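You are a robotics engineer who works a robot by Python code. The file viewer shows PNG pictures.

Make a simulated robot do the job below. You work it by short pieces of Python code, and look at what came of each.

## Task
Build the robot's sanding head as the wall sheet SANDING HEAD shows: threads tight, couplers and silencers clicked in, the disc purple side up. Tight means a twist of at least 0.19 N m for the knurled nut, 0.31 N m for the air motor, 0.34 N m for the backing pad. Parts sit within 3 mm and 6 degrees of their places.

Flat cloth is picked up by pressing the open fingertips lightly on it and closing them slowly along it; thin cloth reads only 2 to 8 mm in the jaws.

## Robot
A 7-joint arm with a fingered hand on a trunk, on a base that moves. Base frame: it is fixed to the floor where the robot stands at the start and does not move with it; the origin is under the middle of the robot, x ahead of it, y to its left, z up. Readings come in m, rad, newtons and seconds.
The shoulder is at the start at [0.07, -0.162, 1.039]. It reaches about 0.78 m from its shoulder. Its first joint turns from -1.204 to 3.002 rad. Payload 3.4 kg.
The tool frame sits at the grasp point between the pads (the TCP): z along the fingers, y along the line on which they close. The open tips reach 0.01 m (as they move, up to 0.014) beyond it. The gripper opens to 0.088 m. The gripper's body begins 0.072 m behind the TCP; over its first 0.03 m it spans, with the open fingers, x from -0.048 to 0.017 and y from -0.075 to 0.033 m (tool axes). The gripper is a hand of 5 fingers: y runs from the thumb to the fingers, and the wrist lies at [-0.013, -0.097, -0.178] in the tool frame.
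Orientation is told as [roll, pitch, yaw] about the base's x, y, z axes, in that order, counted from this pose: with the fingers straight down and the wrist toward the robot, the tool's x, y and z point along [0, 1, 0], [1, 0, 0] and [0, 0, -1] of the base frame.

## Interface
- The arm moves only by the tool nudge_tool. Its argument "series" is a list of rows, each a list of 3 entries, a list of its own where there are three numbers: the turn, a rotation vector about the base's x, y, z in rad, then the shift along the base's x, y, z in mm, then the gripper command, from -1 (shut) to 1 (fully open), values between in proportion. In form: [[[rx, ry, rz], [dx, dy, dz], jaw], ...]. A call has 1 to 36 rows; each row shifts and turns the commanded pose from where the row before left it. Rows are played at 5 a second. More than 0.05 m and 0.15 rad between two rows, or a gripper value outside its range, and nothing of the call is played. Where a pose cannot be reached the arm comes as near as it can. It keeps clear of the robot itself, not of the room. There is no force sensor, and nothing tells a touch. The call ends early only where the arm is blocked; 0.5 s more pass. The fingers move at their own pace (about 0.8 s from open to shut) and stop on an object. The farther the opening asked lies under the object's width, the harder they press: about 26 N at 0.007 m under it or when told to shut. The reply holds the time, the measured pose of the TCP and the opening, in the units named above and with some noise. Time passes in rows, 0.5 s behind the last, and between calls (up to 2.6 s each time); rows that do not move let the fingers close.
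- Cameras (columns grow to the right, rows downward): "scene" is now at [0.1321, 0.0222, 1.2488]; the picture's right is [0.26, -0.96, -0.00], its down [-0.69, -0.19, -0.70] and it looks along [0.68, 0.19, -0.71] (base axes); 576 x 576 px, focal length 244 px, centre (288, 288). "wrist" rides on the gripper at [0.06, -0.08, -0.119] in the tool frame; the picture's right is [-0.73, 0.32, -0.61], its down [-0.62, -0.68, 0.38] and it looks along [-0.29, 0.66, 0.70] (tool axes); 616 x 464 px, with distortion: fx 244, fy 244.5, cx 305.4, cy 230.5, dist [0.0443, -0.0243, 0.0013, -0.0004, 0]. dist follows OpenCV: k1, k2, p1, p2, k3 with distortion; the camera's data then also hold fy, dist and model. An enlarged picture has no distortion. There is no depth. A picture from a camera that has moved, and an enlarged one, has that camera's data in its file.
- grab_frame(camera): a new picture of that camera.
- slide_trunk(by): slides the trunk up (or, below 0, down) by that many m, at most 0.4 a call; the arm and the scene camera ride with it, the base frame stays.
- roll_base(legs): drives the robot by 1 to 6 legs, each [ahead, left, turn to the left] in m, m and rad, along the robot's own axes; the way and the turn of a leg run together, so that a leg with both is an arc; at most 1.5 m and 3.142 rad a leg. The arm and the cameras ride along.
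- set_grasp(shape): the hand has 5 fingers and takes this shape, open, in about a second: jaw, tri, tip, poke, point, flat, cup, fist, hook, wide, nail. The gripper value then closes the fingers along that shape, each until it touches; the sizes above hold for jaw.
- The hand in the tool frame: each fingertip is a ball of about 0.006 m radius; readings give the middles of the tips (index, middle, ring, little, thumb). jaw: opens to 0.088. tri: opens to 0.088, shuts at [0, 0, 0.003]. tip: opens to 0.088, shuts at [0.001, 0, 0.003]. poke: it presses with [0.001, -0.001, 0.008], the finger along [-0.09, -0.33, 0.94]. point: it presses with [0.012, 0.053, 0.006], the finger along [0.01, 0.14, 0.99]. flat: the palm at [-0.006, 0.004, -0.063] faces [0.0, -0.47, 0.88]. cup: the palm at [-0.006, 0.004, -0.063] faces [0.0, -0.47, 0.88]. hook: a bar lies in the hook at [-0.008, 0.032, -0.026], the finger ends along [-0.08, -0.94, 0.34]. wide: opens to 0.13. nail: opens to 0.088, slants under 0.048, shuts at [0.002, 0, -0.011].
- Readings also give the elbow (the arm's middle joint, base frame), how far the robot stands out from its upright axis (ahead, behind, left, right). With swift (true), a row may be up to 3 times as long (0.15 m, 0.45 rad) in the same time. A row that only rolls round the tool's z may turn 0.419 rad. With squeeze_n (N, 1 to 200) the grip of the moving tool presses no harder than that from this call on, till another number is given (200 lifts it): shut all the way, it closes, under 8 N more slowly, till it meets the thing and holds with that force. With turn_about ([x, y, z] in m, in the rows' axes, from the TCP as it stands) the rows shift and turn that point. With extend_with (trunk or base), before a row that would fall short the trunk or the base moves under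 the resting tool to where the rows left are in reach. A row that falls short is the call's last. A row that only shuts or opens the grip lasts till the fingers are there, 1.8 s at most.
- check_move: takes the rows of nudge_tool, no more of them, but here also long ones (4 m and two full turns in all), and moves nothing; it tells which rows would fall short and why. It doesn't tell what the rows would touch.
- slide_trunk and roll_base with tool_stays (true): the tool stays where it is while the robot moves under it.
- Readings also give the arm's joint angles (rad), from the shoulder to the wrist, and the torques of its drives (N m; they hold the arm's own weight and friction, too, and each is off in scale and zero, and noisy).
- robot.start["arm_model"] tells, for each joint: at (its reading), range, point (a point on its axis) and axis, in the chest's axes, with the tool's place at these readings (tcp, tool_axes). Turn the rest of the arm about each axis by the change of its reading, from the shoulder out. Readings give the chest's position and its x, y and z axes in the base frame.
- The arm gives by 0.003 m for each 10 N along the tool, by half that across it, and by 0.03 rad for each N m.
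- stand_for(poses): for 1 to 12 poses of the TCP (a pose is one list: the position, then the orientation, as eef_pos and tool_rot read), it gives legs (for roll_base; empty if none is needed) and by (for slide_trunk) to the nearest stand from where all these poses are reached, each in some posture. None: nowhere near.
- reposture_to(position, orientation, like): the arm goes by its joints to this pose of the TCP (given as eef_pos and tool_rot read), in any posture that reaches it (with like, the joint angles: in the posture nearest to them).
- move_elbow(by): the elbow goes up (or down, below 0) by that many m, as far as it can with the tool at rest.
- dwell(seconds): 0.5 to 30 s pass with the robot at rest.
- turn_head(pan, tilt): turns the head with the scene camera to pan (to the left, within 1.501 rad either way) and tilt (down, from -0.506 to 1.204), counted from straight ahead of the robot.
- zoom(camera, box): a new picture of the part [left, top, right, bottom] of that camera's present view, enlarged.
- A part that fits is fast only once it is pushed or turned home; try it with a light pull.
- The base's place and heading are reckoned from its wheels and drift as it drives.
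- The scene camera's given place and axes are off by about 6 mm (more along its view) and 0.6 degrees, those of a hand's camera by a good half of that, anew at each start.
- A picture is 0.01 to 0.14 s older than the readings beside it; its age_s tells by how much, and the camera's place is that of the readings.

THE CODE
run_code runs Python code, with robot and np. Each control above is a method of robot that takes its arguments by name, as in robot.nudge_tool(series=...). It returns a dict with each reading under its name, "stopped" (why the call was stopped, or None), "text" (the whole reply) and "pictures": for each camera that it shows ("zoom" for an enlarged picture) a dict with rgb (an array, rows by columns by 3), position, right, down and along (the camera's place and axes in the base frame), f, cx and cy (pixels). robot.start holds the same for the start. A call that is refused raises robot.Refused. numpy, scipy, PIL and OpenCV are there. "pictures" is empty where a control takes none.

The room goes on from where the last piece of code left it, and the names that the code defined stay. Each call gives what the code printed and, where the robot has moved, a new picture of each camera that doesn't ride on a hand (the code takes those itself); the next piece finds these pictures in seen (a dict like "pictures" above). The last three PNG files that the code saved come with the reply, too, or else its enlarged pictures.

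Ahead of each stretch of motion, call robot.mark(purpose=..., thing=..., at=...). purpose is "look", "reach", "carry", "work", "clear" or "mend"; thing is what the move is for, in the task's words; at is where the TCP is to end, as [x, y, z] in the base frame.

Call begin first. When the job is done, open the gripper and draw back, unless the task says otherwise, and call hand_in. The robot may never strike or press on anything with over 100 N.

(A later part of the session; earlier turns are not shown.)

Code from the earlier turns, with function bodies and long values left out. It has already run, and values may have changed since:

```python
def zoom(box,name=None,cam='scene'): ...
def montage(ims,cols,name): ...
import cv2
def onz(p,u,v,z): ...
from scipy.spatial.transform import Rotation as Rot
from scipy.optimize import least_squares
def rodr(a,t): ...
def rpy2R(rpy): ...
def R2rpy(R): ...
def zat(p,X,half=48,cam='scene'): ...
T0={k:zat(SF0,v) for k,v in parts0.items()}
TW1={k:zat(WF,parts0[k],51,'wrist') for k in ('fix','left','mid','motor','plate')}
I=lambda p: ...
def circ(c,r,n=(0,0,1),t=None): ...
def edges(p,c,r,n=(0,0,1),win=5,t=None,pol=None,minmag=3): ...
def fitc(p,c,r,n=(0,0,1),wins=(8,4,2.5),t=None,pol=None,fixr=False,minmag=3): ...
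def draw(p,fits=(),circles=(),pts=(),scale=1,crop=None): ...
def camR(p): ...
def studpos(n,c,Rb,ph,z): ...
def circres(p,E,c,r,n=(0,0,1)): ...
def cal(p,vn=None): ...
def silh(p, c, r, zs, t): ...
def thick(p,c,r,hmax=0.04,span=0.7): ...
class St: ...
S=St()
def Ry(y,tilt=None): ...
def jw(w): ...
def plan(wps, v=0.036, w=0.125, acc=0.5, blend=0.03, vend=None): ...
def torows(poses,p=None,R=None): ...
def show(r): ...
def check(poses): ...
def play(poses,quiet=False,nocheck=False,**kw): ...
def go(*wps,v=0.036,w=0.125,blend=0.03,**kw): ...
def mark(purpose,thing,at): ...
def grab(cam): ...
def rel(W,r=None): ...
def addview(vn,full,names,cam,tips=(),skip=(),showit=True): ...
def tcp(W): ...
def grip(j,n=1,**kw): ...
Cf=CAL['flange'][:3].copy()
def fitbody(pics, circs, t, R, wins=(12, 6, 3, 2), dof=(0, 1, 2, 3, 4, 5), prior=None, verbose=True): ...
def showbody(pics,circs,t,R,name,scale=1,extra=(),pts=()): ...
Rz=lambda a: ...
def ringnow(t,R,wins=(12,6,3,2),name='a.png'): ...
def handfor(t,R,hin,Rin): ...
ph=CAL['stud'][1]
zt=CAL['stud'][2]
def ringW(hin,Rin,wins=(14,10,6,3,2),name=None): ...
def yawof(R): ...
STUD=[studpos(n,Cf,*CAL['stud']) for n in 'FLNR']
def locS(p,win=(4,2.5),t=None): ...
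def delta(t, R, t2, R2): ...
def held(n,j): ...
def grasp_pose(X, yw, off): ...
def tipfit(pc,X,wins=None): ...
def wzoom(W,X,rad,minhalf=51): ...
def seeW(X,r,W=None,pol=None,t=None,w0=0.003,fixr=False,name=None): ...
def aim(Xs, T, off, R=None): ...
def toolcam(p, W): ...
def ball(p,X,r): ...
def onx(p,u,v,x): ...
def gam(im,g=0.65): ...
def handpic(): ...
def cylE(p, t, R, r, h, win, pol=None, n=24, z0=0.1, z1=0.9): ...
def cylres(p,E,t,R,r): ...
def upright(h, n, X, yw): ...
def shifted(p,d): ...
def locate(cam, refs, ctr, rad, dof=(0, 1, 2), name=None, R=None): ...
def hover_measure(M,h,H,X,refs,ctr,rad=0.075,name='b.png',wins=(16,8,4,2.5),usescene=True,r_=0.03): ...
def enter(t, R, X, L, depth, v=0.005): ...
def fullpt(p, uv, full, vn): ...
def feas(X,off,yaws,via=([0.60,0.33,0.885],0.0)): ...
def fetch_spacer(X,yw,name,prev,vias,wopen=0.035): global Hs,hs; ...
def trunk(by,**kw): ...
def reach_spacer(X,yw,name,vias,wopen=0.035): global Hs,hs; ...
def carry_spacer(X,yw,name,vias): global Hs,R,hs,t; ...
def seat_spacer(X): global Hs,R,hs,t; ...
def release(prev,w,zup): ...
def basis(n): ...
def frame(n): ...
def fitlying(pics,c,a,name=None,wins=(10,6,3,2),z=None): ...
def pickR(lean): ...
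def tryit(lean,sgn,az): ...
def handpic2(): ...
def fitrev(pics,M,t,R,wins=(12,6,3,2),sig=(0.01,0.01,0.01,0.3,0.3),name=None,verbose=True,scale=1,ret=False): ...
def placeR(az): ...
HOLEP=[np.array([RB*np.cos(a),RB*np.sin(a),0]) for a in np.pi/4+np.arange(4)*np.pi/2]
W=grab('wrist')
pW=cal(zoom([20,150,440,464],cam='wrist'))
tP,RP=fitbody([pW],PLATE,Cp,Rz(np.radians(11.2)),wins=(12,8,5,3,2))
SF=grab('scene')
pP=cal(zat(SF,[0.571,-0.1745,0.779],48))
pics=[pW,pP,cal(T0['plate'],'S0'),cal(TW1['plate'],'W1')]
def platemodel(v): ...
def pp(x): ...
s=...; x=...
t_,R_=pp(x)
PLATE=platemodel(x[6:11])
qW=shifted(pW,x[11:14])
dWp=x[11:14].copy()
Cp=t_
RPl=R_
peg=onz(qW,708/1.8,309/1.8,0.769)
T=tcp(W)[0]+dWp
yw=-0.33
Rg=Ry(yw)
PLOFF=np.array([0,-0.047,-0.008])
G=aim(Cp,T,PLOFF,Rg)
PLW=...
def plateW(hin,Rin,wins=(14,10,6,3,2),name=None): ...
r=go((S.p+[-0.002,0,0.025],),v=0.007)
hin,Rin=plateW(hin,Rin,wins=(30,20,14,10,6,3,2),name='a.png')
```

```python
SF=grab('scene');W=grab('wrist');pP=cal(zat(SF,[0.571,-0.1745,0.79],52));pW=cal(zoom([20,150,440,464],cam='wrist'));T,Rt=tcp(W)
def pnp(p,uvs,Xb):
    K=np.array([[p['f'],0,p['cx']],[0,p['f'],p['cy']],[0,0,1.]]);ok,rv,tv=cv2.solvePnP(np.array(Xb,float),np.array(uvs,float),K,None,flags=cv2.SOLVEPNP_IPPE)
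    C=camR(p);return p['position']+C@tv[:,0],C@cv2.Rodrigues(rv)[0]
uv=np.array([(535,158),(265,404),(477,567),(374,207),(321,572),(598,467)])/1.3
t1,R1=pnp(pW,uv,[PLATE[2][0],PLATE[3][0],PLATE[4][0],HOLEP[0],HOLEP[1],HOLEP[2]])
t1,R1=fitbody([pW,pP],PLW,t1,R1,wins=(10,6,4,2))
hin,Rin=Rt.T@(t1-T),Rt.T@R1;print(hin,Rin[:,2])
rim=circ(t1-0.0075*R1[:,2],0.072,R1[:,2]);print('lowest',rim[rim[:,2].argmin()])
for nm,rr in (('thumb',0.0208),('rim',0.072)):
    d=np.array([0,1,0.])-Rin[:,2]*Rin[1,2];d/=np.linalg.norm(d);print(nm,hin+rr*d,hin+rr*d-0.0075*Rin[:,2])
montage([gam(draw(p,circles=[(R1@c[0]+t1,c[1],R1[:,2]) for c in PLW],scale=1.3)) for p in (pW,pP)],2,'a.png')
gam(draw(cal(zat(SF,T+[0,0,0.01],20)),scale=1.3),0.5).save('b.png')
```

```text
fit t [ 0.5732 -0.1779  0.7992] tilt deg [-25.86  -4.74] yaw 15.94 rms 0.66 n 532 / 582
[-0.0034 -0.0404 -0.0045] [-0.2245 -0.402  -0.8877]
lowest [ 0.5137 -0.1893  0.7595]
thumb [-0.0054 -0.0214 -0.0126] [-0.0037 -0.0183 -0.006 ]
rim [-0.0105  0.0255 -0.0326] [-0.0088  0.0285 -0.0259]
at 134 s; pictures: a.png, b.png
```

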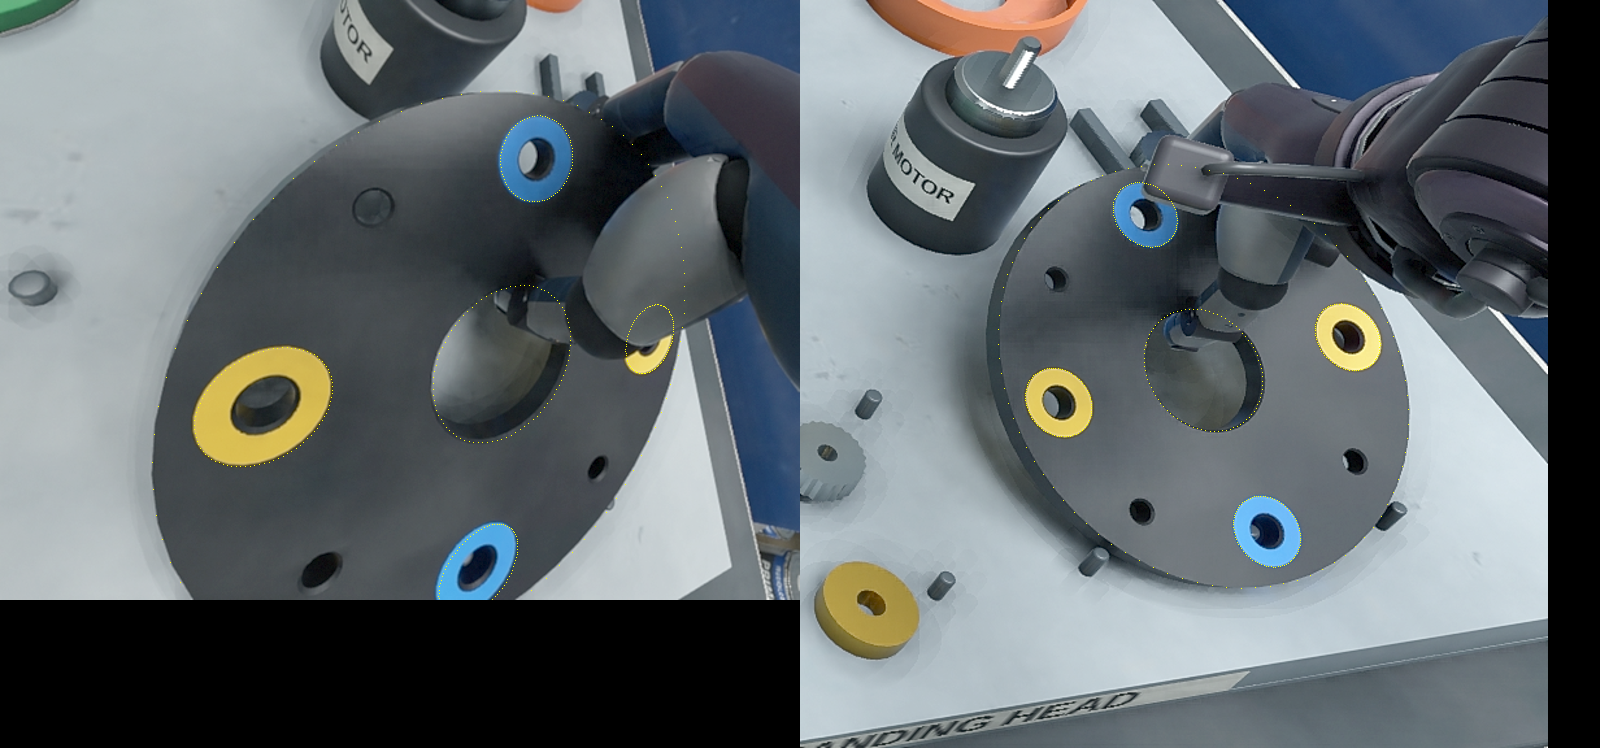

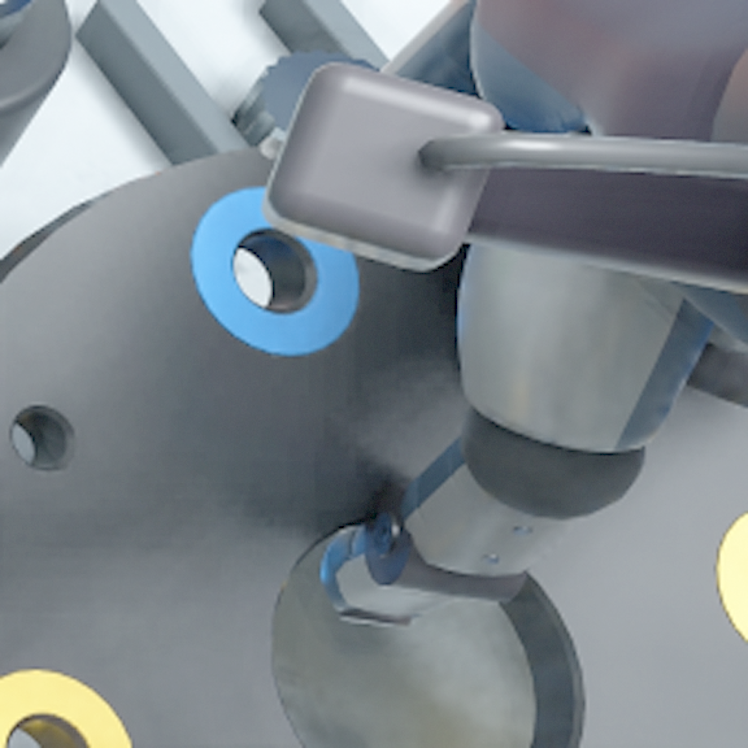

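```python
mark('mend','black plate, tilted in the fingers: set it back on its rests',S.p+[0.002,0,-0.023])
poses=plan([(S.p+[0.002,0,-0.023],)],v=0.005)
r=play(poses,squeeze_n=6);print(r['fingertips'])
hin,Rin=plateW(hin,Rin,wins=(30,20,14,10,6,3,2),name='a.png')
r=play([(S.p,S.R,jw(w)) for w in (0.036,0.042,0.048,0.054,0.060,0.066)],nocheck=True);print(r['fingertips'])
hin,Rin=plateW(PLOFF,Rg.T@RPl,wins=(30,20,14,10,6,3,2),name='b.png')
```

```text
t 136.3 pos [ 0.6177 -0.1875  0.774 ] rot [0.001, 0.009, -0.333] w 0.0278 | err mm [ 3.9 -1.9  1.2] mrad [ 4.  8. -3.] stopped None
   q [1.442, 1.51, -1.957, 1.646, -2.313, 0.67, -1.953] tq [2.63, 2.75, 3.73, 0.42, -0.11, 0.22, -0.02] chest z 1.1008
[[0.0064, 0.0203, 0.0029], [-0.0078, 0.0147, 0.0013], [-0.0214, -0.0036, -0.0566], [-0.0314, -0.0046, -0.0586], [0.0015, -0.0198, 0.0026]]
fit t [ 0.5752 -0.1773  0.789 ] tilt deg [-16.92  -7.56] yaw 14.77 rms 0.33 n 224 / 234
  in hand [-0.0039 -0.0426 -0.0148] normal [-0.2189 -0.2429 -0.945 ] top at thumb -0.0202 at rim -0.0333
t 139.4 pos [ 0.6151 -0.1885  0.7736] rot [0.003, 0.005, -0.333] w 0.0673 | err mm [ 1.3 -2.9  0.8] mrad [ 4.  4. -3.] stopped None
   q [1.436, 1.513, -1.958, 1.651, -2.328, 0.663, -1.937] tq [4.07, 2.09, 5.91, 0.16, -0.36, -0.15, 0.0] chest z 1.1012
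[[0.0067, 0.0389, 0.0032], [-0.0065, 0.0397, 0.0035], [-0.0211, -0.0061, -0.0473], [-0.0306, -0.0067, -0.053], [-0.0006, -0.0405, 0.0036]]
fit t [ 0.5781 -0.1763  0.7749] tilt deg [-7.37 -1.52] yaw 13.93 rms 0.48 n 261 / 267
  in hand [-0.0012 -0.0383 -0.0026] normal [-0.0631 -0.1143 -0.9914] top at thumb -0.005 at rim -0.0109
at 139 s; pictures: scene, a.png, b.png
```

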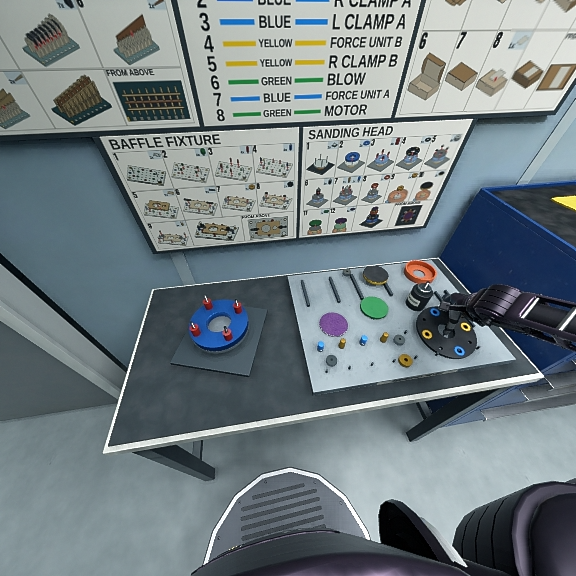

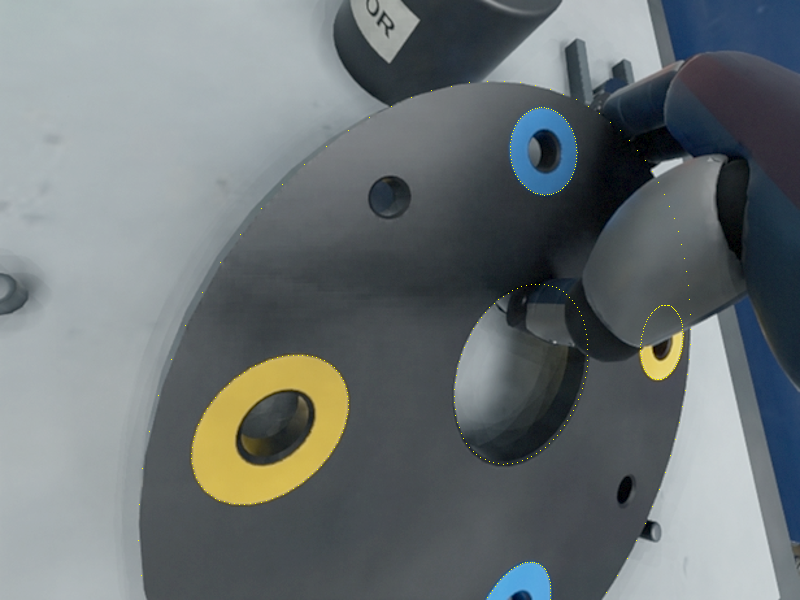

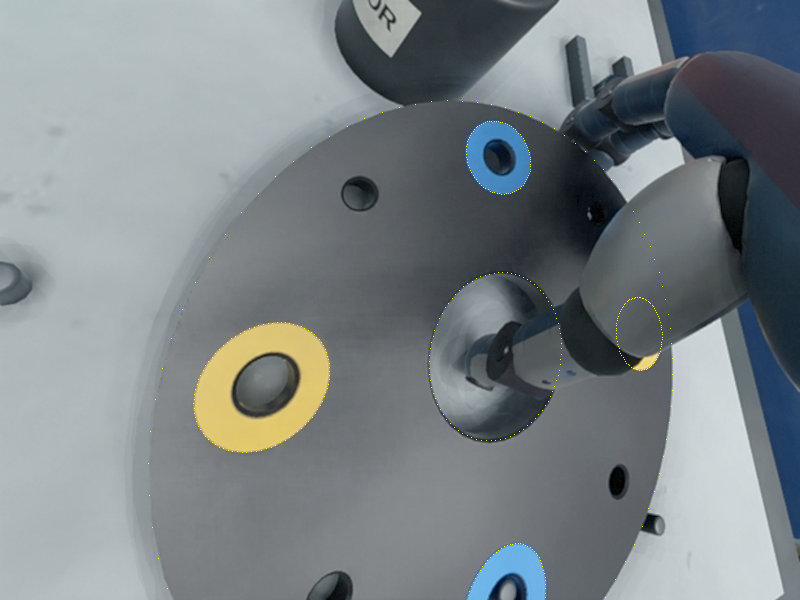

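```python
hin,Rin=plateW(hin,Rin,wins=(6,3,2))
tW=S.p+S.R@hin;nW=S.R@Rin[:,2]          # plate in the commanded frame
pit=0.18
yd=np.array([np.cos(-0.33),np.sin(-0.33),0]);yd-=nW*(yd@nW);yd/=np.linalg.norm(yd)
y=yd*np.cos(pit)+nW*np.sin(pit);z=-nW*np.cos(pit)+yd*np.sin(pit);Rg=np.stack([np.cross(y,z),y,z],1)
rimtop=tW+0.072*yd
G=rimtop-Rg@np.array([0,0.0255,0.0005]);print(G-S.p,R2rpy(Rg))
for nm,x in (('thumb open',[0,-0.039,0.003]),('thumb shut',[0,-0.029,0.002]),('index',[0.007,0.029,0.003]),('middle',[-0.007,0.029,0.003])):
    X=G+Rg@x;print(nm,X,'under top',round(-(X-tW)@nW,4),'radius',round((X-tW)@yd,4))
print('cmd vs true',tcp(grab('wrist'))[0]-S.p,S.last['eef_pos']-S.p)
mark('mend','black plate: grip it anew',G)
poses=plan([(G,Rg)],v=0.006,w=0.07);print(check(poses))
r=play(poses);Rin=Rg.T@(rpy2R(S.log[-2]['tool_rot'])@Rin);hin=Rg.T@(tW-G);hin,Rin=plateW(hin,Rin,wins=(20,14,10,6,3,2),name='a.png')
```

```text
fit t [ 0.5781 -0.1763  0.7749] tilt deg [-7.37 -1.52] yaw 13.93 rms 0.49 n 262 / 267
  in hand [-0.0012 -0.0383 -0.0026] normal [-0.0631 -0.1143 -0.9914] top at thumb -0.005 at rim -0.0109
[ 0.0078 -0.0041  0.0039] [ 0.0664 -0.294  -0.3493]
thumb open [ 0.5875 -0.177   0.7626] under top 0.014 radius 0.009
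thumb shut [ 0.5962 -0.1803  0.7664] under top 0.0112 radius 0.0186
index [ 0.6509 -0.1927  0.7827] under top 0.0018 radius 0.0759
middle [ 0.6464 -0.2059  0.7818] under top 0.0018 radius 0.0759
cmd vs true [ 0.0007 -0.0021 -0.0006] [ 0.0013 -0.0029  0.0008]
None
t 144.1 pos [ 0.6204 -0.1926  0.7776] rot [0.071, -0.292, -0.352] w 0.0652 | err mm [-1.3 -2.9  0.8] mrad [ 5.  0. -1.] stopped None
   q [0.527, 1.676, -1.073, 1.854, -2.866, 0.62, -1.403] tq [2.31, 11.91, 4.65, 0.12, -0.25, 0.09, -0.13] chest z 1.0453
fit t [ 0.5783 -0.176   0.7748] tilt deg [-7.33 -1.56] yaw 13.95 rms 0.46 n 233 / 240
  in hand [ 0.0003 -0.0448 -0.0101] normal [ 0.0007  0.1793 -0.9838] top at thumb -0.0063 at rim 0.003
at 144 s; pictures: scene, a.png
```

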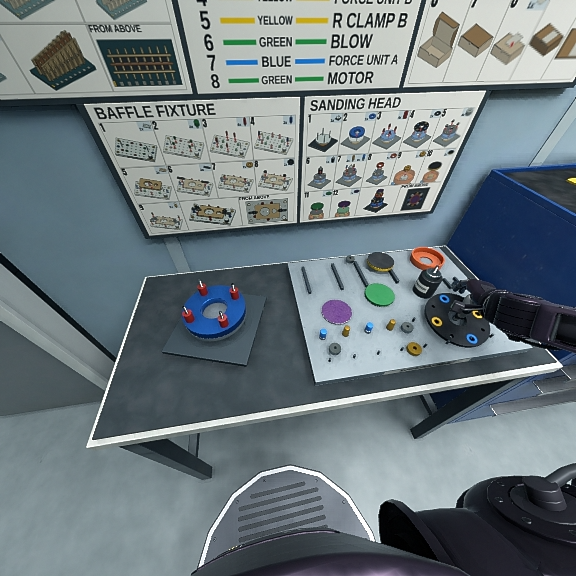

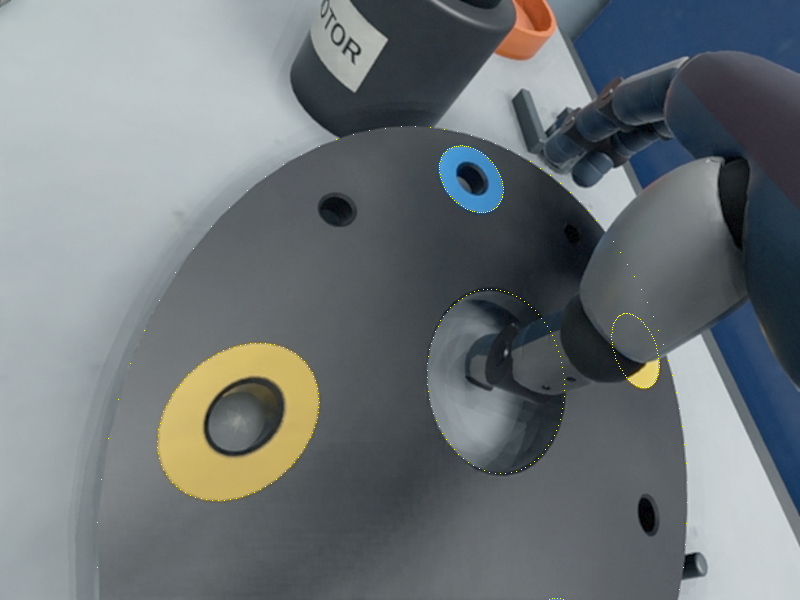

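```python
r=play([(S.p,S.R,jw(0.055)),(S.p+S.R@[0,0.0005,0.0012],S.R,jw(0.055)),(S.p+S.R@[0,0.0005,0.0025],S.R,jw(0.055))]);print(r['fingertips'])
def rimrep(hin,Rin):
    d=np.array([0,1,0.])-Rin[:,2]*Rin[1,2];d/=np.linalg.norm(d);F_=np.array(S.last['fingertips']);print('  under top: index, middle, thumb',np.round(-(F_[[0,1,4]]-hin)@Rin[:,2]*1000,1),'radius',np.round((F_[[0,1,4]]-hin)@d*1000,1))
hin,Rin=plateW(hin,Rin,name='a.png');rimrep(hin,Rin)
```

```text
t 145.7 pos [ 0.6246 -0.1922  0.7779] rot [0.071, -0.293, -0.354] w 0.054 | err mm [ 1.8 -2.3  3.4] mrad [ 4. -1. -3.] stopped None
   q [0.538, 1.667, -1.08, 1.843, -2.868, 0.62, -1.408] tq [1.96, 10.83, 3.4, 0.94, 0.05, -0.07, -0.18] chest z 1.0452
[[0.0069, 0.0341, 0.0025], [-0.007, 0.0327, 0.0027], [-0.0211, -0.0061, -0.0473], [-0.0309, -0.0072, -0.052], [0.0002, -0.0335, 0.0038]]
fit t [ 0.5783 -0.1781  0.7742] tilt deg [-7.4  -1.65] yaw 14.14 rms 0.44 n 231 / 242
  in hand [ 0.     -0.0463 -0.0121] normal [-0.0009  0.1818 -0.9833] top at thumb -0.0082 at rim 0.0012
  under top: index, middle, thumb [-0.3  0.2 13.3] radius [81.7 80.4 15.5]
at 146 s; pictures: scene, a.png
```

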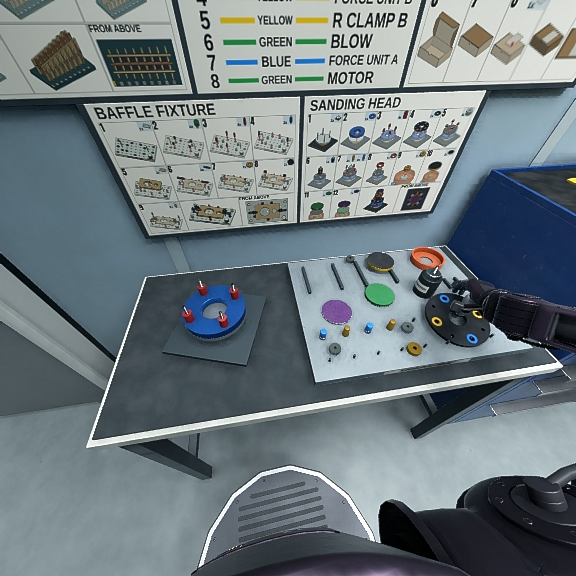

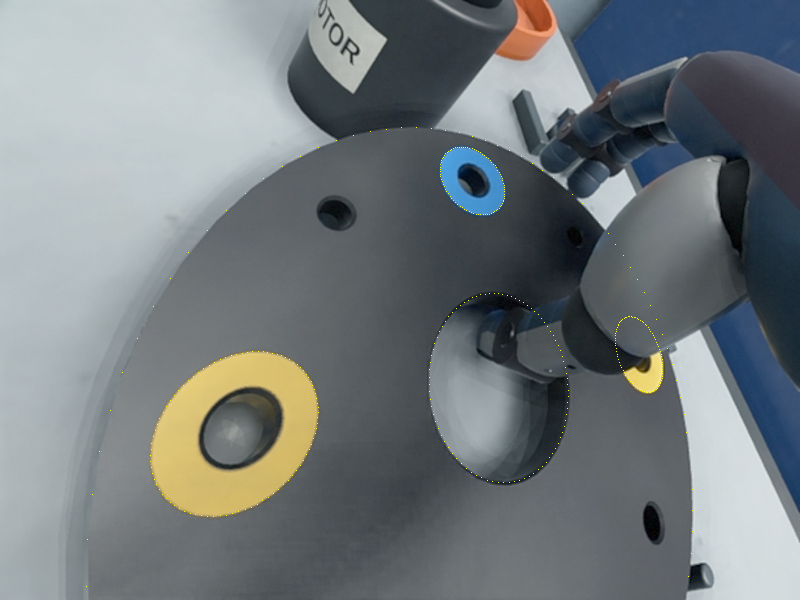

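```python
piv=np.array([0,-0.0335,0.004]);Rg=S.R@rodr([1,0,0],0.045)
print((Rg-S.R)@[0,1,0])
G=S.p+S.R@piv-Rg@piv+[0,0,0.0012]
r=play([((S.p+G)/2,Rot.from_rotvec(0.5*Rot.from_matrix(Rg@S.R.T).as_rotvec()).as_matrix()@S.R,S.j),(G,Rg,S.j)])
hin,Rin=plateW(hin,Rin,wins=(20,14,10,6,3,2));rimrep(hin,Rin)
```

```text
[ 0.0123 -0.0013 -0.0433]
t 146.6 pos [ 0.6255 -0.1935  0.7761] rot [0.069, -0.252, -0.355] w 0.0554 | err mm [ 2.1 -3.5  1.8] mrad [ 2. -4. -8.] stopped None
   q [0.534, 1.658, -1.049, 1.82, -2.745, 0.613, -1.522] tq [2.16, 11.4, 4.27, 0.86, -0.17, 0.03, -0.08] chest z 1.0454
fit t [ 0.5795 -0.1766  0.7768] tilt deg [-7.42 -1.52] yaw 14.27 rms 0.39 n 219 / 230
  in hand [-0.0002 -0.0477 -0.0115] normal [-0.0007  0.1397 -0.9902] top at thumb -0.0085 at rim -0.0013
  under top: index, middle, thumb [ 2.4  2.8 12. ] radius [82.9 81.6 13.8]
at 147 s; pictures: scene, 772_zoom.png
```

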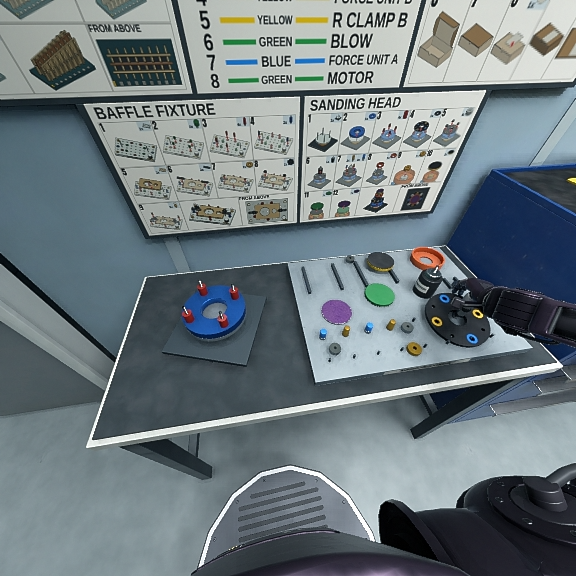

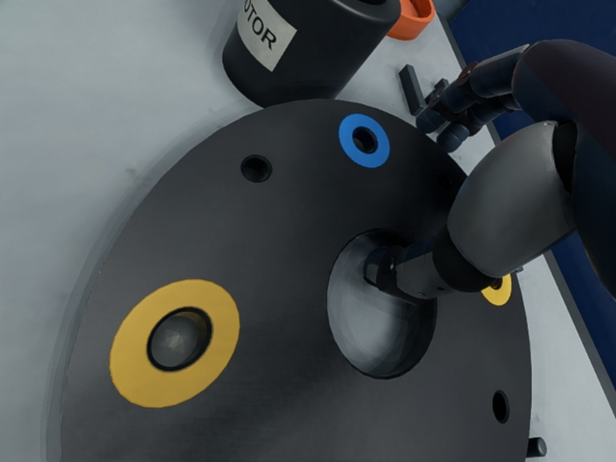

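```python
r=grip(-1,squeeze_n=20);print(r['fingertips'])
hin,Rin=plateW(hin,Rin,wins=(20,14,10,6,3,2),name='a.png');rimrep(hin,Rin)
```

```text
t 148.0 pos [ 0.6239 -0.1929  0.7756] rot [0.069, -0.252, -0.355] w 0.0407 | err mm [ 0.5 -2.9  1.3] mrad [ 2. -4. -8.] stopped None
   q [0.532, 1.658, -1.052, 1.822, -2.754, 0.613, -1.513] tq [3.37, 12.12, 6.0, -0.27, -0.46, 0.01, 0.08] chest z 1.0454
[[0.0074, 0.0271, 0.0024], [-0.0071, 0.0273, 0.0035], [-0.0213, -0.0052, -0.05], [-0.0301, -0.0073, -0.0553], [0.0004, -0.0293, 0.0024]]
fit t [ 0.5791 -0.1771  0.776 ] tilt deg [-7.22 -1.28] yaw 14.48 rms 0.46 n 231 / 241
  in hand [-0.0001 -0.0461 -0.0127] normal [ 0.0058  0.1392 -0.9902] top at thumb -0.0097 at rim -0.0025
  under top: index, middle, thumb [ 4.7  5.8 12.6] radius [74.6 74.9 18.7]
at 148 s; pictures: scene, a.png
```

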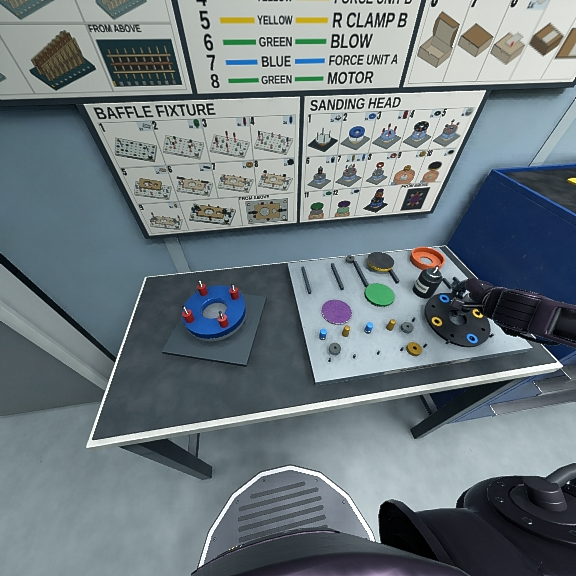

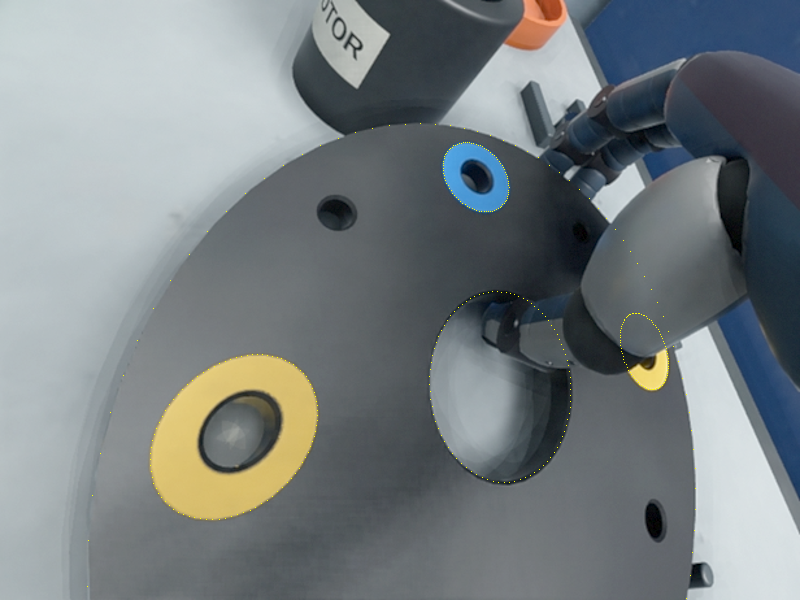

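```python
mark('carry','black plate',[0.590,0.438,0.835])
tW=S.p+S.R@hin;nW=S.R@Rin[:,2]
D=Rot.from_rotvec(np.cross(nW,[0,0,1])*1.25).as_matrix()
Rg=D@S.R;G=tW+[-0.001,0,0.020]-Rg@hin
r=go((G,Rg),v=0.004,w=0.035);print(r['fingertips'])
hin,Rin=plateW(hin,Rin,wins=(30,20,14,10,6,3,2),name='a.png');rimrep(hin,Rin)
T,Rt=tcp(grab('wrist'));rim=circ(T+Rt@hin-0.0075*(Rt@Rin[:,2]),0.072,Rt@Rin[:,2]);print('lowest',rim[rim[:,2].argmin()])
```

```text
t 149.8 pos [ 0.624  -0.1934  0.7892] rot [-0.007, -0.11, -0.34] w 0.0403 | err mm [ 2.2 -3.3  1.4] mrad [ 2.  2. -7.] stopped None
   q [0.553, 1.63, -0.92, 1.787, -2.363, 0.763, -1.939] tq [4.74, 14.52, 7.53, 0.58, -0.54, -0.32, 0.04] chest z 1.0452
[[0.0074, 0.0271, 0.0024], [-0.0067, 0.0278, 0.0028], [-0.0213, -0.0055, -0.0538], [-0.0313, -0.006, -0.0585], [0.0004, -0.0293, 0.0024]]
fit t [ 0.5783 -0.1764  0.7951] tilt deg [1.84 0.31] yaw 14.31 rms 0.43 n 228 / 245
  in hand [ 0.0002 -0.0461 -0.0126] normal [ 0.0083  0.1382 -0.9904] top at thumb -0.0097 at rim -0.0026
  under top: index, middle, thumb [ 4.7  5.1 12.6] radius [74.6 75.3 18.7]
lowest [ 0.6493 -0.1664  0.7853]
at 150 s; pictures: scene, a.png
```

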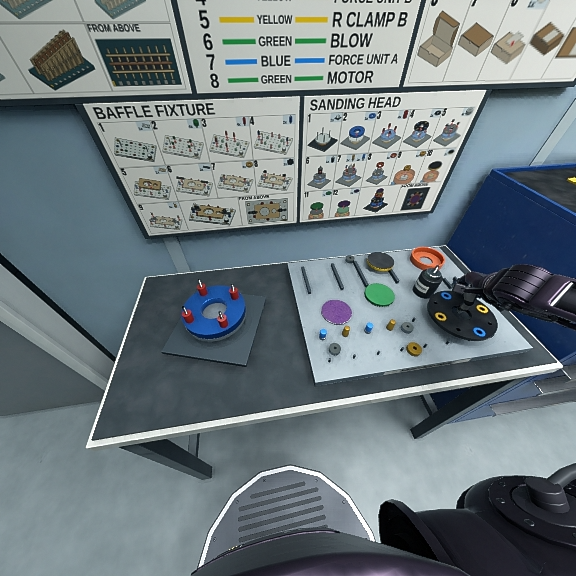

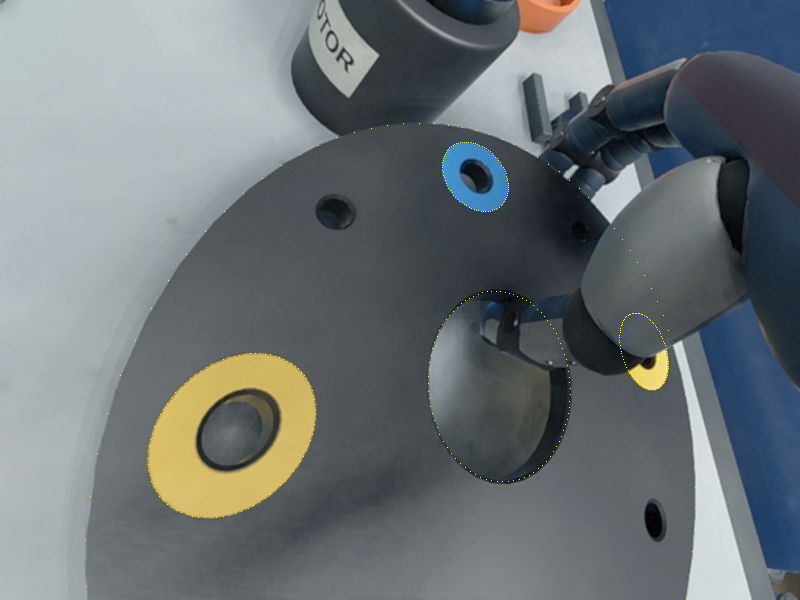

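```python
phP=ph+np.pi/4
def pw(c,yaw): return handfor(c,Rz(yaw),hin,Rin)
ZH=zt+0.0075+0.010
w1=pw([0.562,-0.178,0.84],np.radians(14.3));w2=pw([0.565,-0.12,0.878],np.radians(20));w3=pw([0.585,0.10,0.882],np.radians(50));w4=pw([0.575,0.27,0.882],np.radians(72))
w5=pw([Cf[0],Cf[1]-0.015,0.880],phP);w6=pw([Cf[0],Cf[1],ZH],phP)
print(check(plan([w1,w2,w3,w4,w5,w6,(w6[0]-[0,0,0.035],)],v=0.04)))
r=go(w1,w2,w3,w4,v=0.020,w=0.06,blend=0.02);print(r['fingertips'],r['elbow'])
hin,Rin=plateW(hin,Rin,wins=(30,20,14,10,6,3,2),name='a.png');rimrep(hin,Rin)
```

```text
None
t 157.1 pos [0.614  0.2953 0.8761] rot [0.015, -0.135, 0.666] w 0.0395 | err mm [ 1.6 -3.8  0.3] mrad [3. 7. 2.] stopped None
   q [1.342, 0.663, -1.293, 1.937, -2.26, 1.211, -2.278] tq [10.24, 0.87, 8.26, 1.81, -0.52, -0.48, 0.06] chest z 1.0448
[[0.0089, 0.0268, 0.0032], [-0.0074, 0.0264, 0.0023], [-0.0208, -0.0034, -0.0553], [-0.0303, -0.0051, -0.0601], [0.0006, -0.0288, 0.0021]] [0.4732, -0.0418, 0.9919]
fit t [0.5765 0.267  0.8835] tilt deg [ 0.89 -0.05] yaw 71.08 rms 0.49 n 223 / 233
  in hand [ 0.0009 -0.046  -0.0134] normal [ 0.0029  0.1474 -0.9891] top at thumb -0.0103 at rim -0.0027
  under top: index, middle, thumb [ 5.7  4.9 12.8] radius [74.5 73.9 19.3]
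at 157 s; pictures: scene, a.png
```

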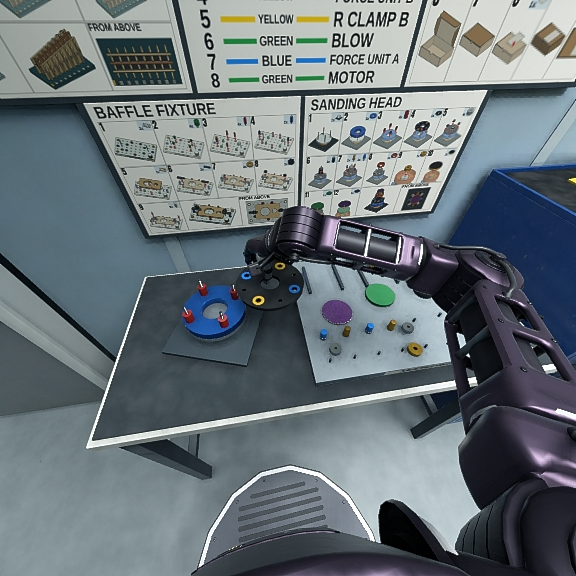

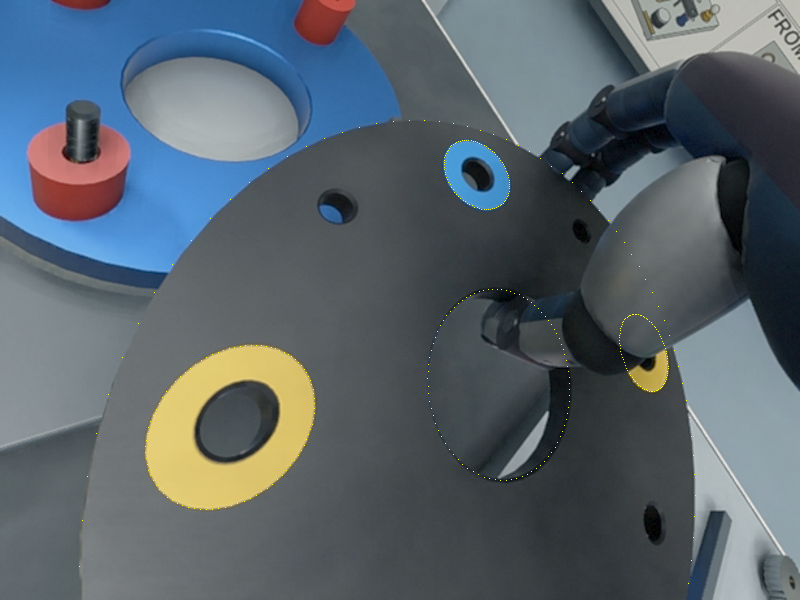

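```python
w5=pw([Cf[0],Cf[1]-0.015,0.880],phP);w6=pw([Cf[0],Cf[1],ZH],phP)
r=go(w5,w6,v=0.018,w=0.06,blend=0.012);print(r['fingertips'],r['elbow'])
def plate_measure(name='a.png'):
    global hin,Rin
    hin,Rin=plateW(hin,Rin,wins=(20,14,10,6,3,2));rimrep(hin,Rin)
    W=grab('wrist');T,Rt=tcp(W);SF=grab('scene');pS=cal(zat(SF,[Cf[0],Cf[1],0.835],56))
    az=np.arctan2(*(pS['position']-Cf)[1::-1])
    f=fitc(pS,Cf-[0,0,0.010],0.0719,t=az+np.linspace(-1.2,1.2,80),fixr=True,wins=(4,2.5));d=Cf-[0,0,0.010]-f['c'];print('  scene shift',np.round(d*1000,2),f['n']);pS=shifted(pS,d)
    M=PLATE[2:]+[(PLATE[0][0],PLATE[0][1],None,140,4)]
    tS,RS=fitbody([pS],M,T+Rt@hin,Rt@Rin,wins=(9,6,4,2))
    pW=shifted(cal(zoom([20,150,440,464],cam='wrist')),tS-(T+Rt@hin))
    print('  scene - wrist mm',np.round((tS-T-Rt@hin)*1000,1),'true-cmd',np.round((tS-Rt@hin-S.p)*1000,1))
    print('  holes-studs',[np.round((tS+RS@(HOLEP[(i-1)%4]-[0,0,0.0075])-STUD[i])*1000,1) for i in range(4)])
    montage([gam(draw(p,circles=[(RS@c[0]+tS,c[1],RS[:,2]) for c in PLATE]+[(RS@h+tS,0.0044,RS[:,2]) for h in HOLEP]+[(Cf-[0,0,0.010],0.0719)],pts=STUD,scale=1.3)) for p in (pS,pW)],2,name)
    return tS,RS,Rt@Rin
tS,RS,RW=plate_measure()
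```

```text
t 159.7 pos [0.5946 0.4334 0.8618] rot [0.009, -0.148, 0.866] w 0.0393 | err mm [ 1.3 -3.4 -0.9] mrad [ 4.  5. -7.] stopped None
   q [1.363, 0.284, -1.361, 1.634, -2.281, 1.117, -2.374] tq [10.48, -0.44, 7.99, 1.7, -0.53, -0.68, -0.01] chest z 1.0463
[[0.0089, 0.0268, 0.0032], [-0.0074, 0.0264, 0.0023], [-0.0208, -0.0034, -0.0553], [-0.0303, -0.0051, -0.0601], [0.0006, -0.0288, 0.0021]] [0.4898, 0.0726, 0.9856]
fit t [0.5623 0.398  0.8693] tilt deg [0.41 0.12] yaw 82.42 rms 0.46 n 231 / 242
  in hand [ 0.0012 -0.0459 -0.014 ] normal [ 0.006   0.1538 -0.9881] top at thumb -0.0107 at rim -0.0028
  under top: index, middle, thumb [ 5.8  5.  13.3] radius [74.5 73.9 19.4]
  scene shift [-0.16 -0.28  0.  ] 78
fit t [0.5629 0.3978 0.8694] tilt deg [0.49 0.17] yaw 82.51 rms 0.37 n 271 / 279
  scene - wrist mm [ 0.6 -0.2  0.1] true-cmd [ 1.1 -3.6 -0.3]
  holes-studs [array([ 1. , -3.6,  9.8]), array([ 1.1, -2.8, 10.5]), array([ 0.2, -2.8, 10.8]), array([ 0.2, -3.6, 10.1])]
at 160 s; pictures: scene, a.png
```

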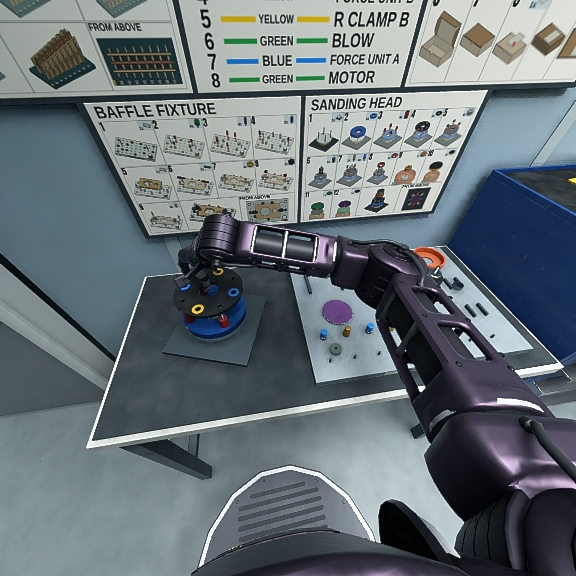

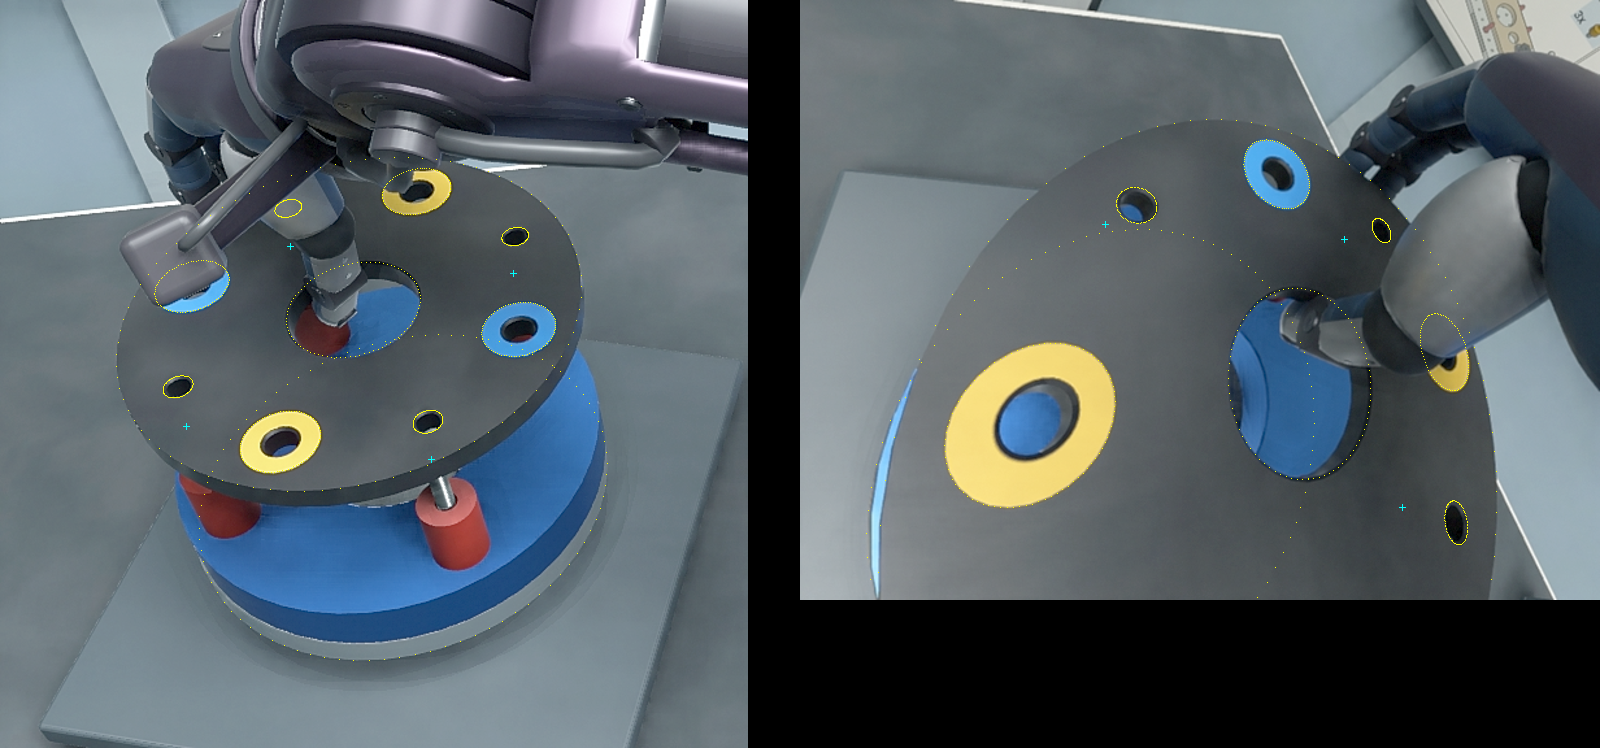

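```python
P,Rh=delta(tS,RS,np.r_[Cf[:2],zt+0.0075+0.003],Rz(phP))
r=go((P+[0,0,0.004],Rh),(P,),v=0.004,blend=0.001)
tS,RS,RW=plate_measure()
```

```text
t 160.9 pos [0.5934 0.4378 0.8546] rot [0.002, -0.157, 0.881] w 0.0393 | err mm [ 1.1 -2.5 -1.2] mrad [ 3.  2. -3.] stopped None
   q [1.351, 0.276, -1.372, 1.627, -2.304, 1.096, -2.377] tq [10.61, -1.38, 7.86, 1.69, -0.55, -0.64, 0.0] chest z 1.0463
fit t [0.5615 0.4023 0.8617] tilt deg [-0.22  0.04] yaw 83.26 rms 0.5 n 237 / 244
  in hand [ 0.0011 -0.0459 -0.0141] normal [ 0.0055  0.1547 -0.9879] top at thumb -0.0108 at rim -0.0028
  under top: index, middle, thumb [ 5.8  5.  13.3] radius [74.5 73.9 19.4]
  scene shift [-0.18 -0.14  0.  ] 78
fit t [0.5621 0.4011 0.8619] tilt deg [-0.07  0.08] yaw 83.27 rms 0.4 n 244 / 248
  scene - wrist mm [ 0.6 -1.2  0.2] true-cmd [ 1.  -3.3 -0.5]
  holes-studs [array([-0.2,  0.3,  2.8]), array([-0.2,  0.1,  2.7]), array([ 0. , -0. ,  2.8]), array([0.1, 0.2, 2.9])]
at 161 s; pictures: scene, a.png
```

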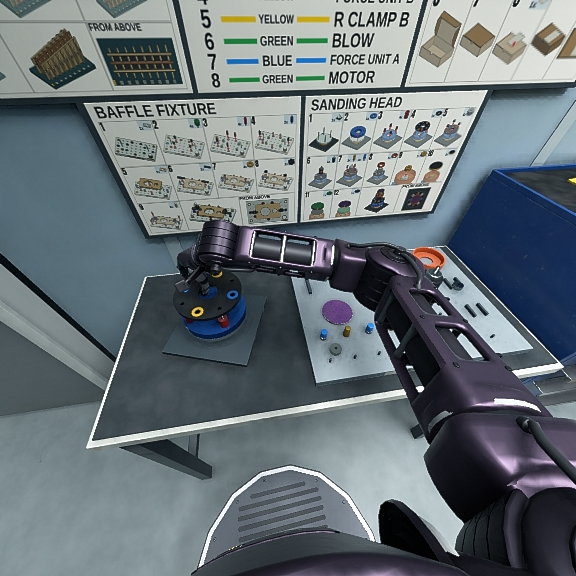

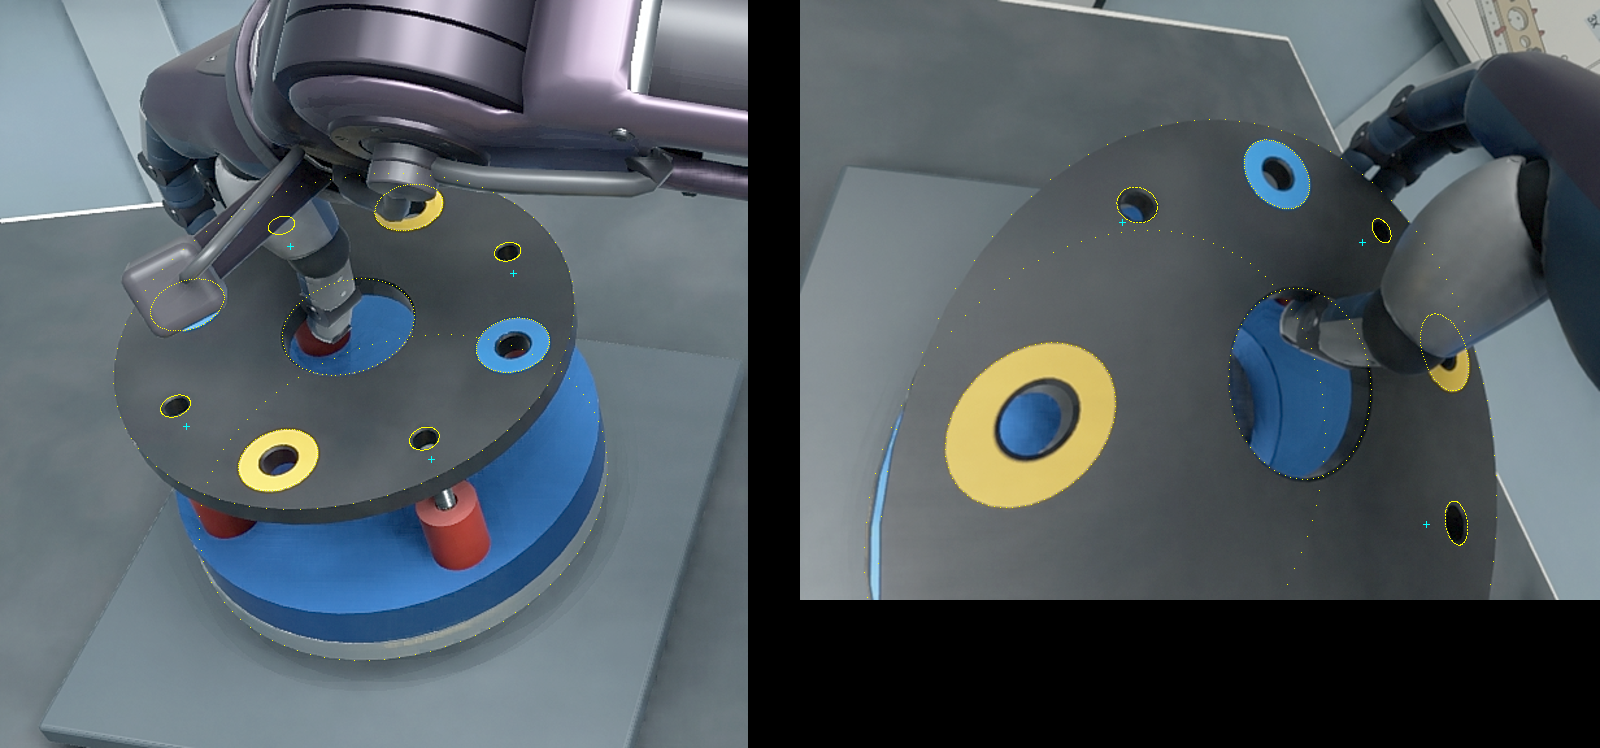

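```python
h0=hin.copy();r=go((S.p+[0,0,-0.009],),v=0.004)
tS,RS,RW=plate_measure()
if np.linalg.norm(hin-h0)<0.0012 and tS[2]<0.855:
    r=go((S.p+[0.7*(Cf[0]-tS[0]),0.7*(Cf[1]-tS[1]),0.8372-tS[2]],),v=0.006);tS,RS,RW=plate_measure('b.png')
```

```text
t 162.0 pos [0.5929 0.4368 0.8466] rot [0.002, -0.157, 0.881] w 0.0393 | err mm [ 0.6 -3.5 -0.2] mrad [ 3.  2. -3.] stopped None
   q [1.335, 0.278, -1.381, 1.623, -2.32, 1.082, -2.375] tq [10.84, -1.46, 8.1, 1.81, -0.55, -0.65, 0.07] chest z 1.0463
fit t [0.5624 0.4012 0.8541] tilt deg [-0.32  0.01] yaw 83.32 rms 0.49 n 236 / 246
  in hand [ 0.0011 -0.0458 -0.0141] normal [ 0.0057  0.1547 -0.9879] top at thumb -0.0108 at rim -0.0028
  under top: index, middle, thumb [ 5.8  5.1 13.3] radius [74.4 73.9 19.3]
  scene shift [-0.17 -0.28  0.  ] 78
fit t [0.5629 0.4008 0.854 ] tilt deg [-0.05  0.08] yaw 83.27 rms 0.44 n 242 / 252
  scene - wrist mm [ 0.5 -0.4 -0. ] true-cmd [ 1.7 -3.6  0.6]
  holes-studs [array([ 0.6, -0. , -5.1]), array([ 0.5, -0.2, -5.2]), array([ 0.8, -0.3, -5.1]), array([ 0.8, -0.1, -5. ])]
t 163.3 pos [0.5937 0.4372 0.8317] rot [0.002, -0.157, 0.881] w 0.0392 | err mm [ 1.8 -3.2  1.8] mrad [ 3.  2. -3.] stopped None
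   q [1.307, 0.279, -1.396, 1.62, -2.353, 1.058, -2.367] tq [10.33, -0.22, 7.2, 2.61, -0.46, -0.41, 0.05] chest z 1.0463
fit t [0.561  0.4008 0.8378] tilt deg [-0.33  0.09] yaw 83.17 rms 0.51 n 231 / 242
  in hand [ 0.0012 -0.0458 -0.0141] normal [ 0.007   0.1548 -0.9879] top at thumb -0.0108 at rim -0.0028
  under top: index, middle, thumb [ 5.3  5.1 12.3] radius [75.  73.9 19.5]
  scene shift [-0.06 -0.32  0.  ] 78
fit t [0.5595 0.4007 0.8394] tilt deg [ 1.42 -0.32] yaw 84.52 rms 0.58 n 205 / 217
  scene - wrist mm [-1.5 -0.2  1.6] true-cmd [-1.2 -4.   2.8]
  holes-studs [array([ -3.8,   0.9, -20.6]), array([ -4. ,  -1.1, -18.6]), array([ -2. ,  -1.3, -18.8]), array([ -1.8,   0.6, -20.9])]
at 163 s; pictures: scene, a.png, b.png
```

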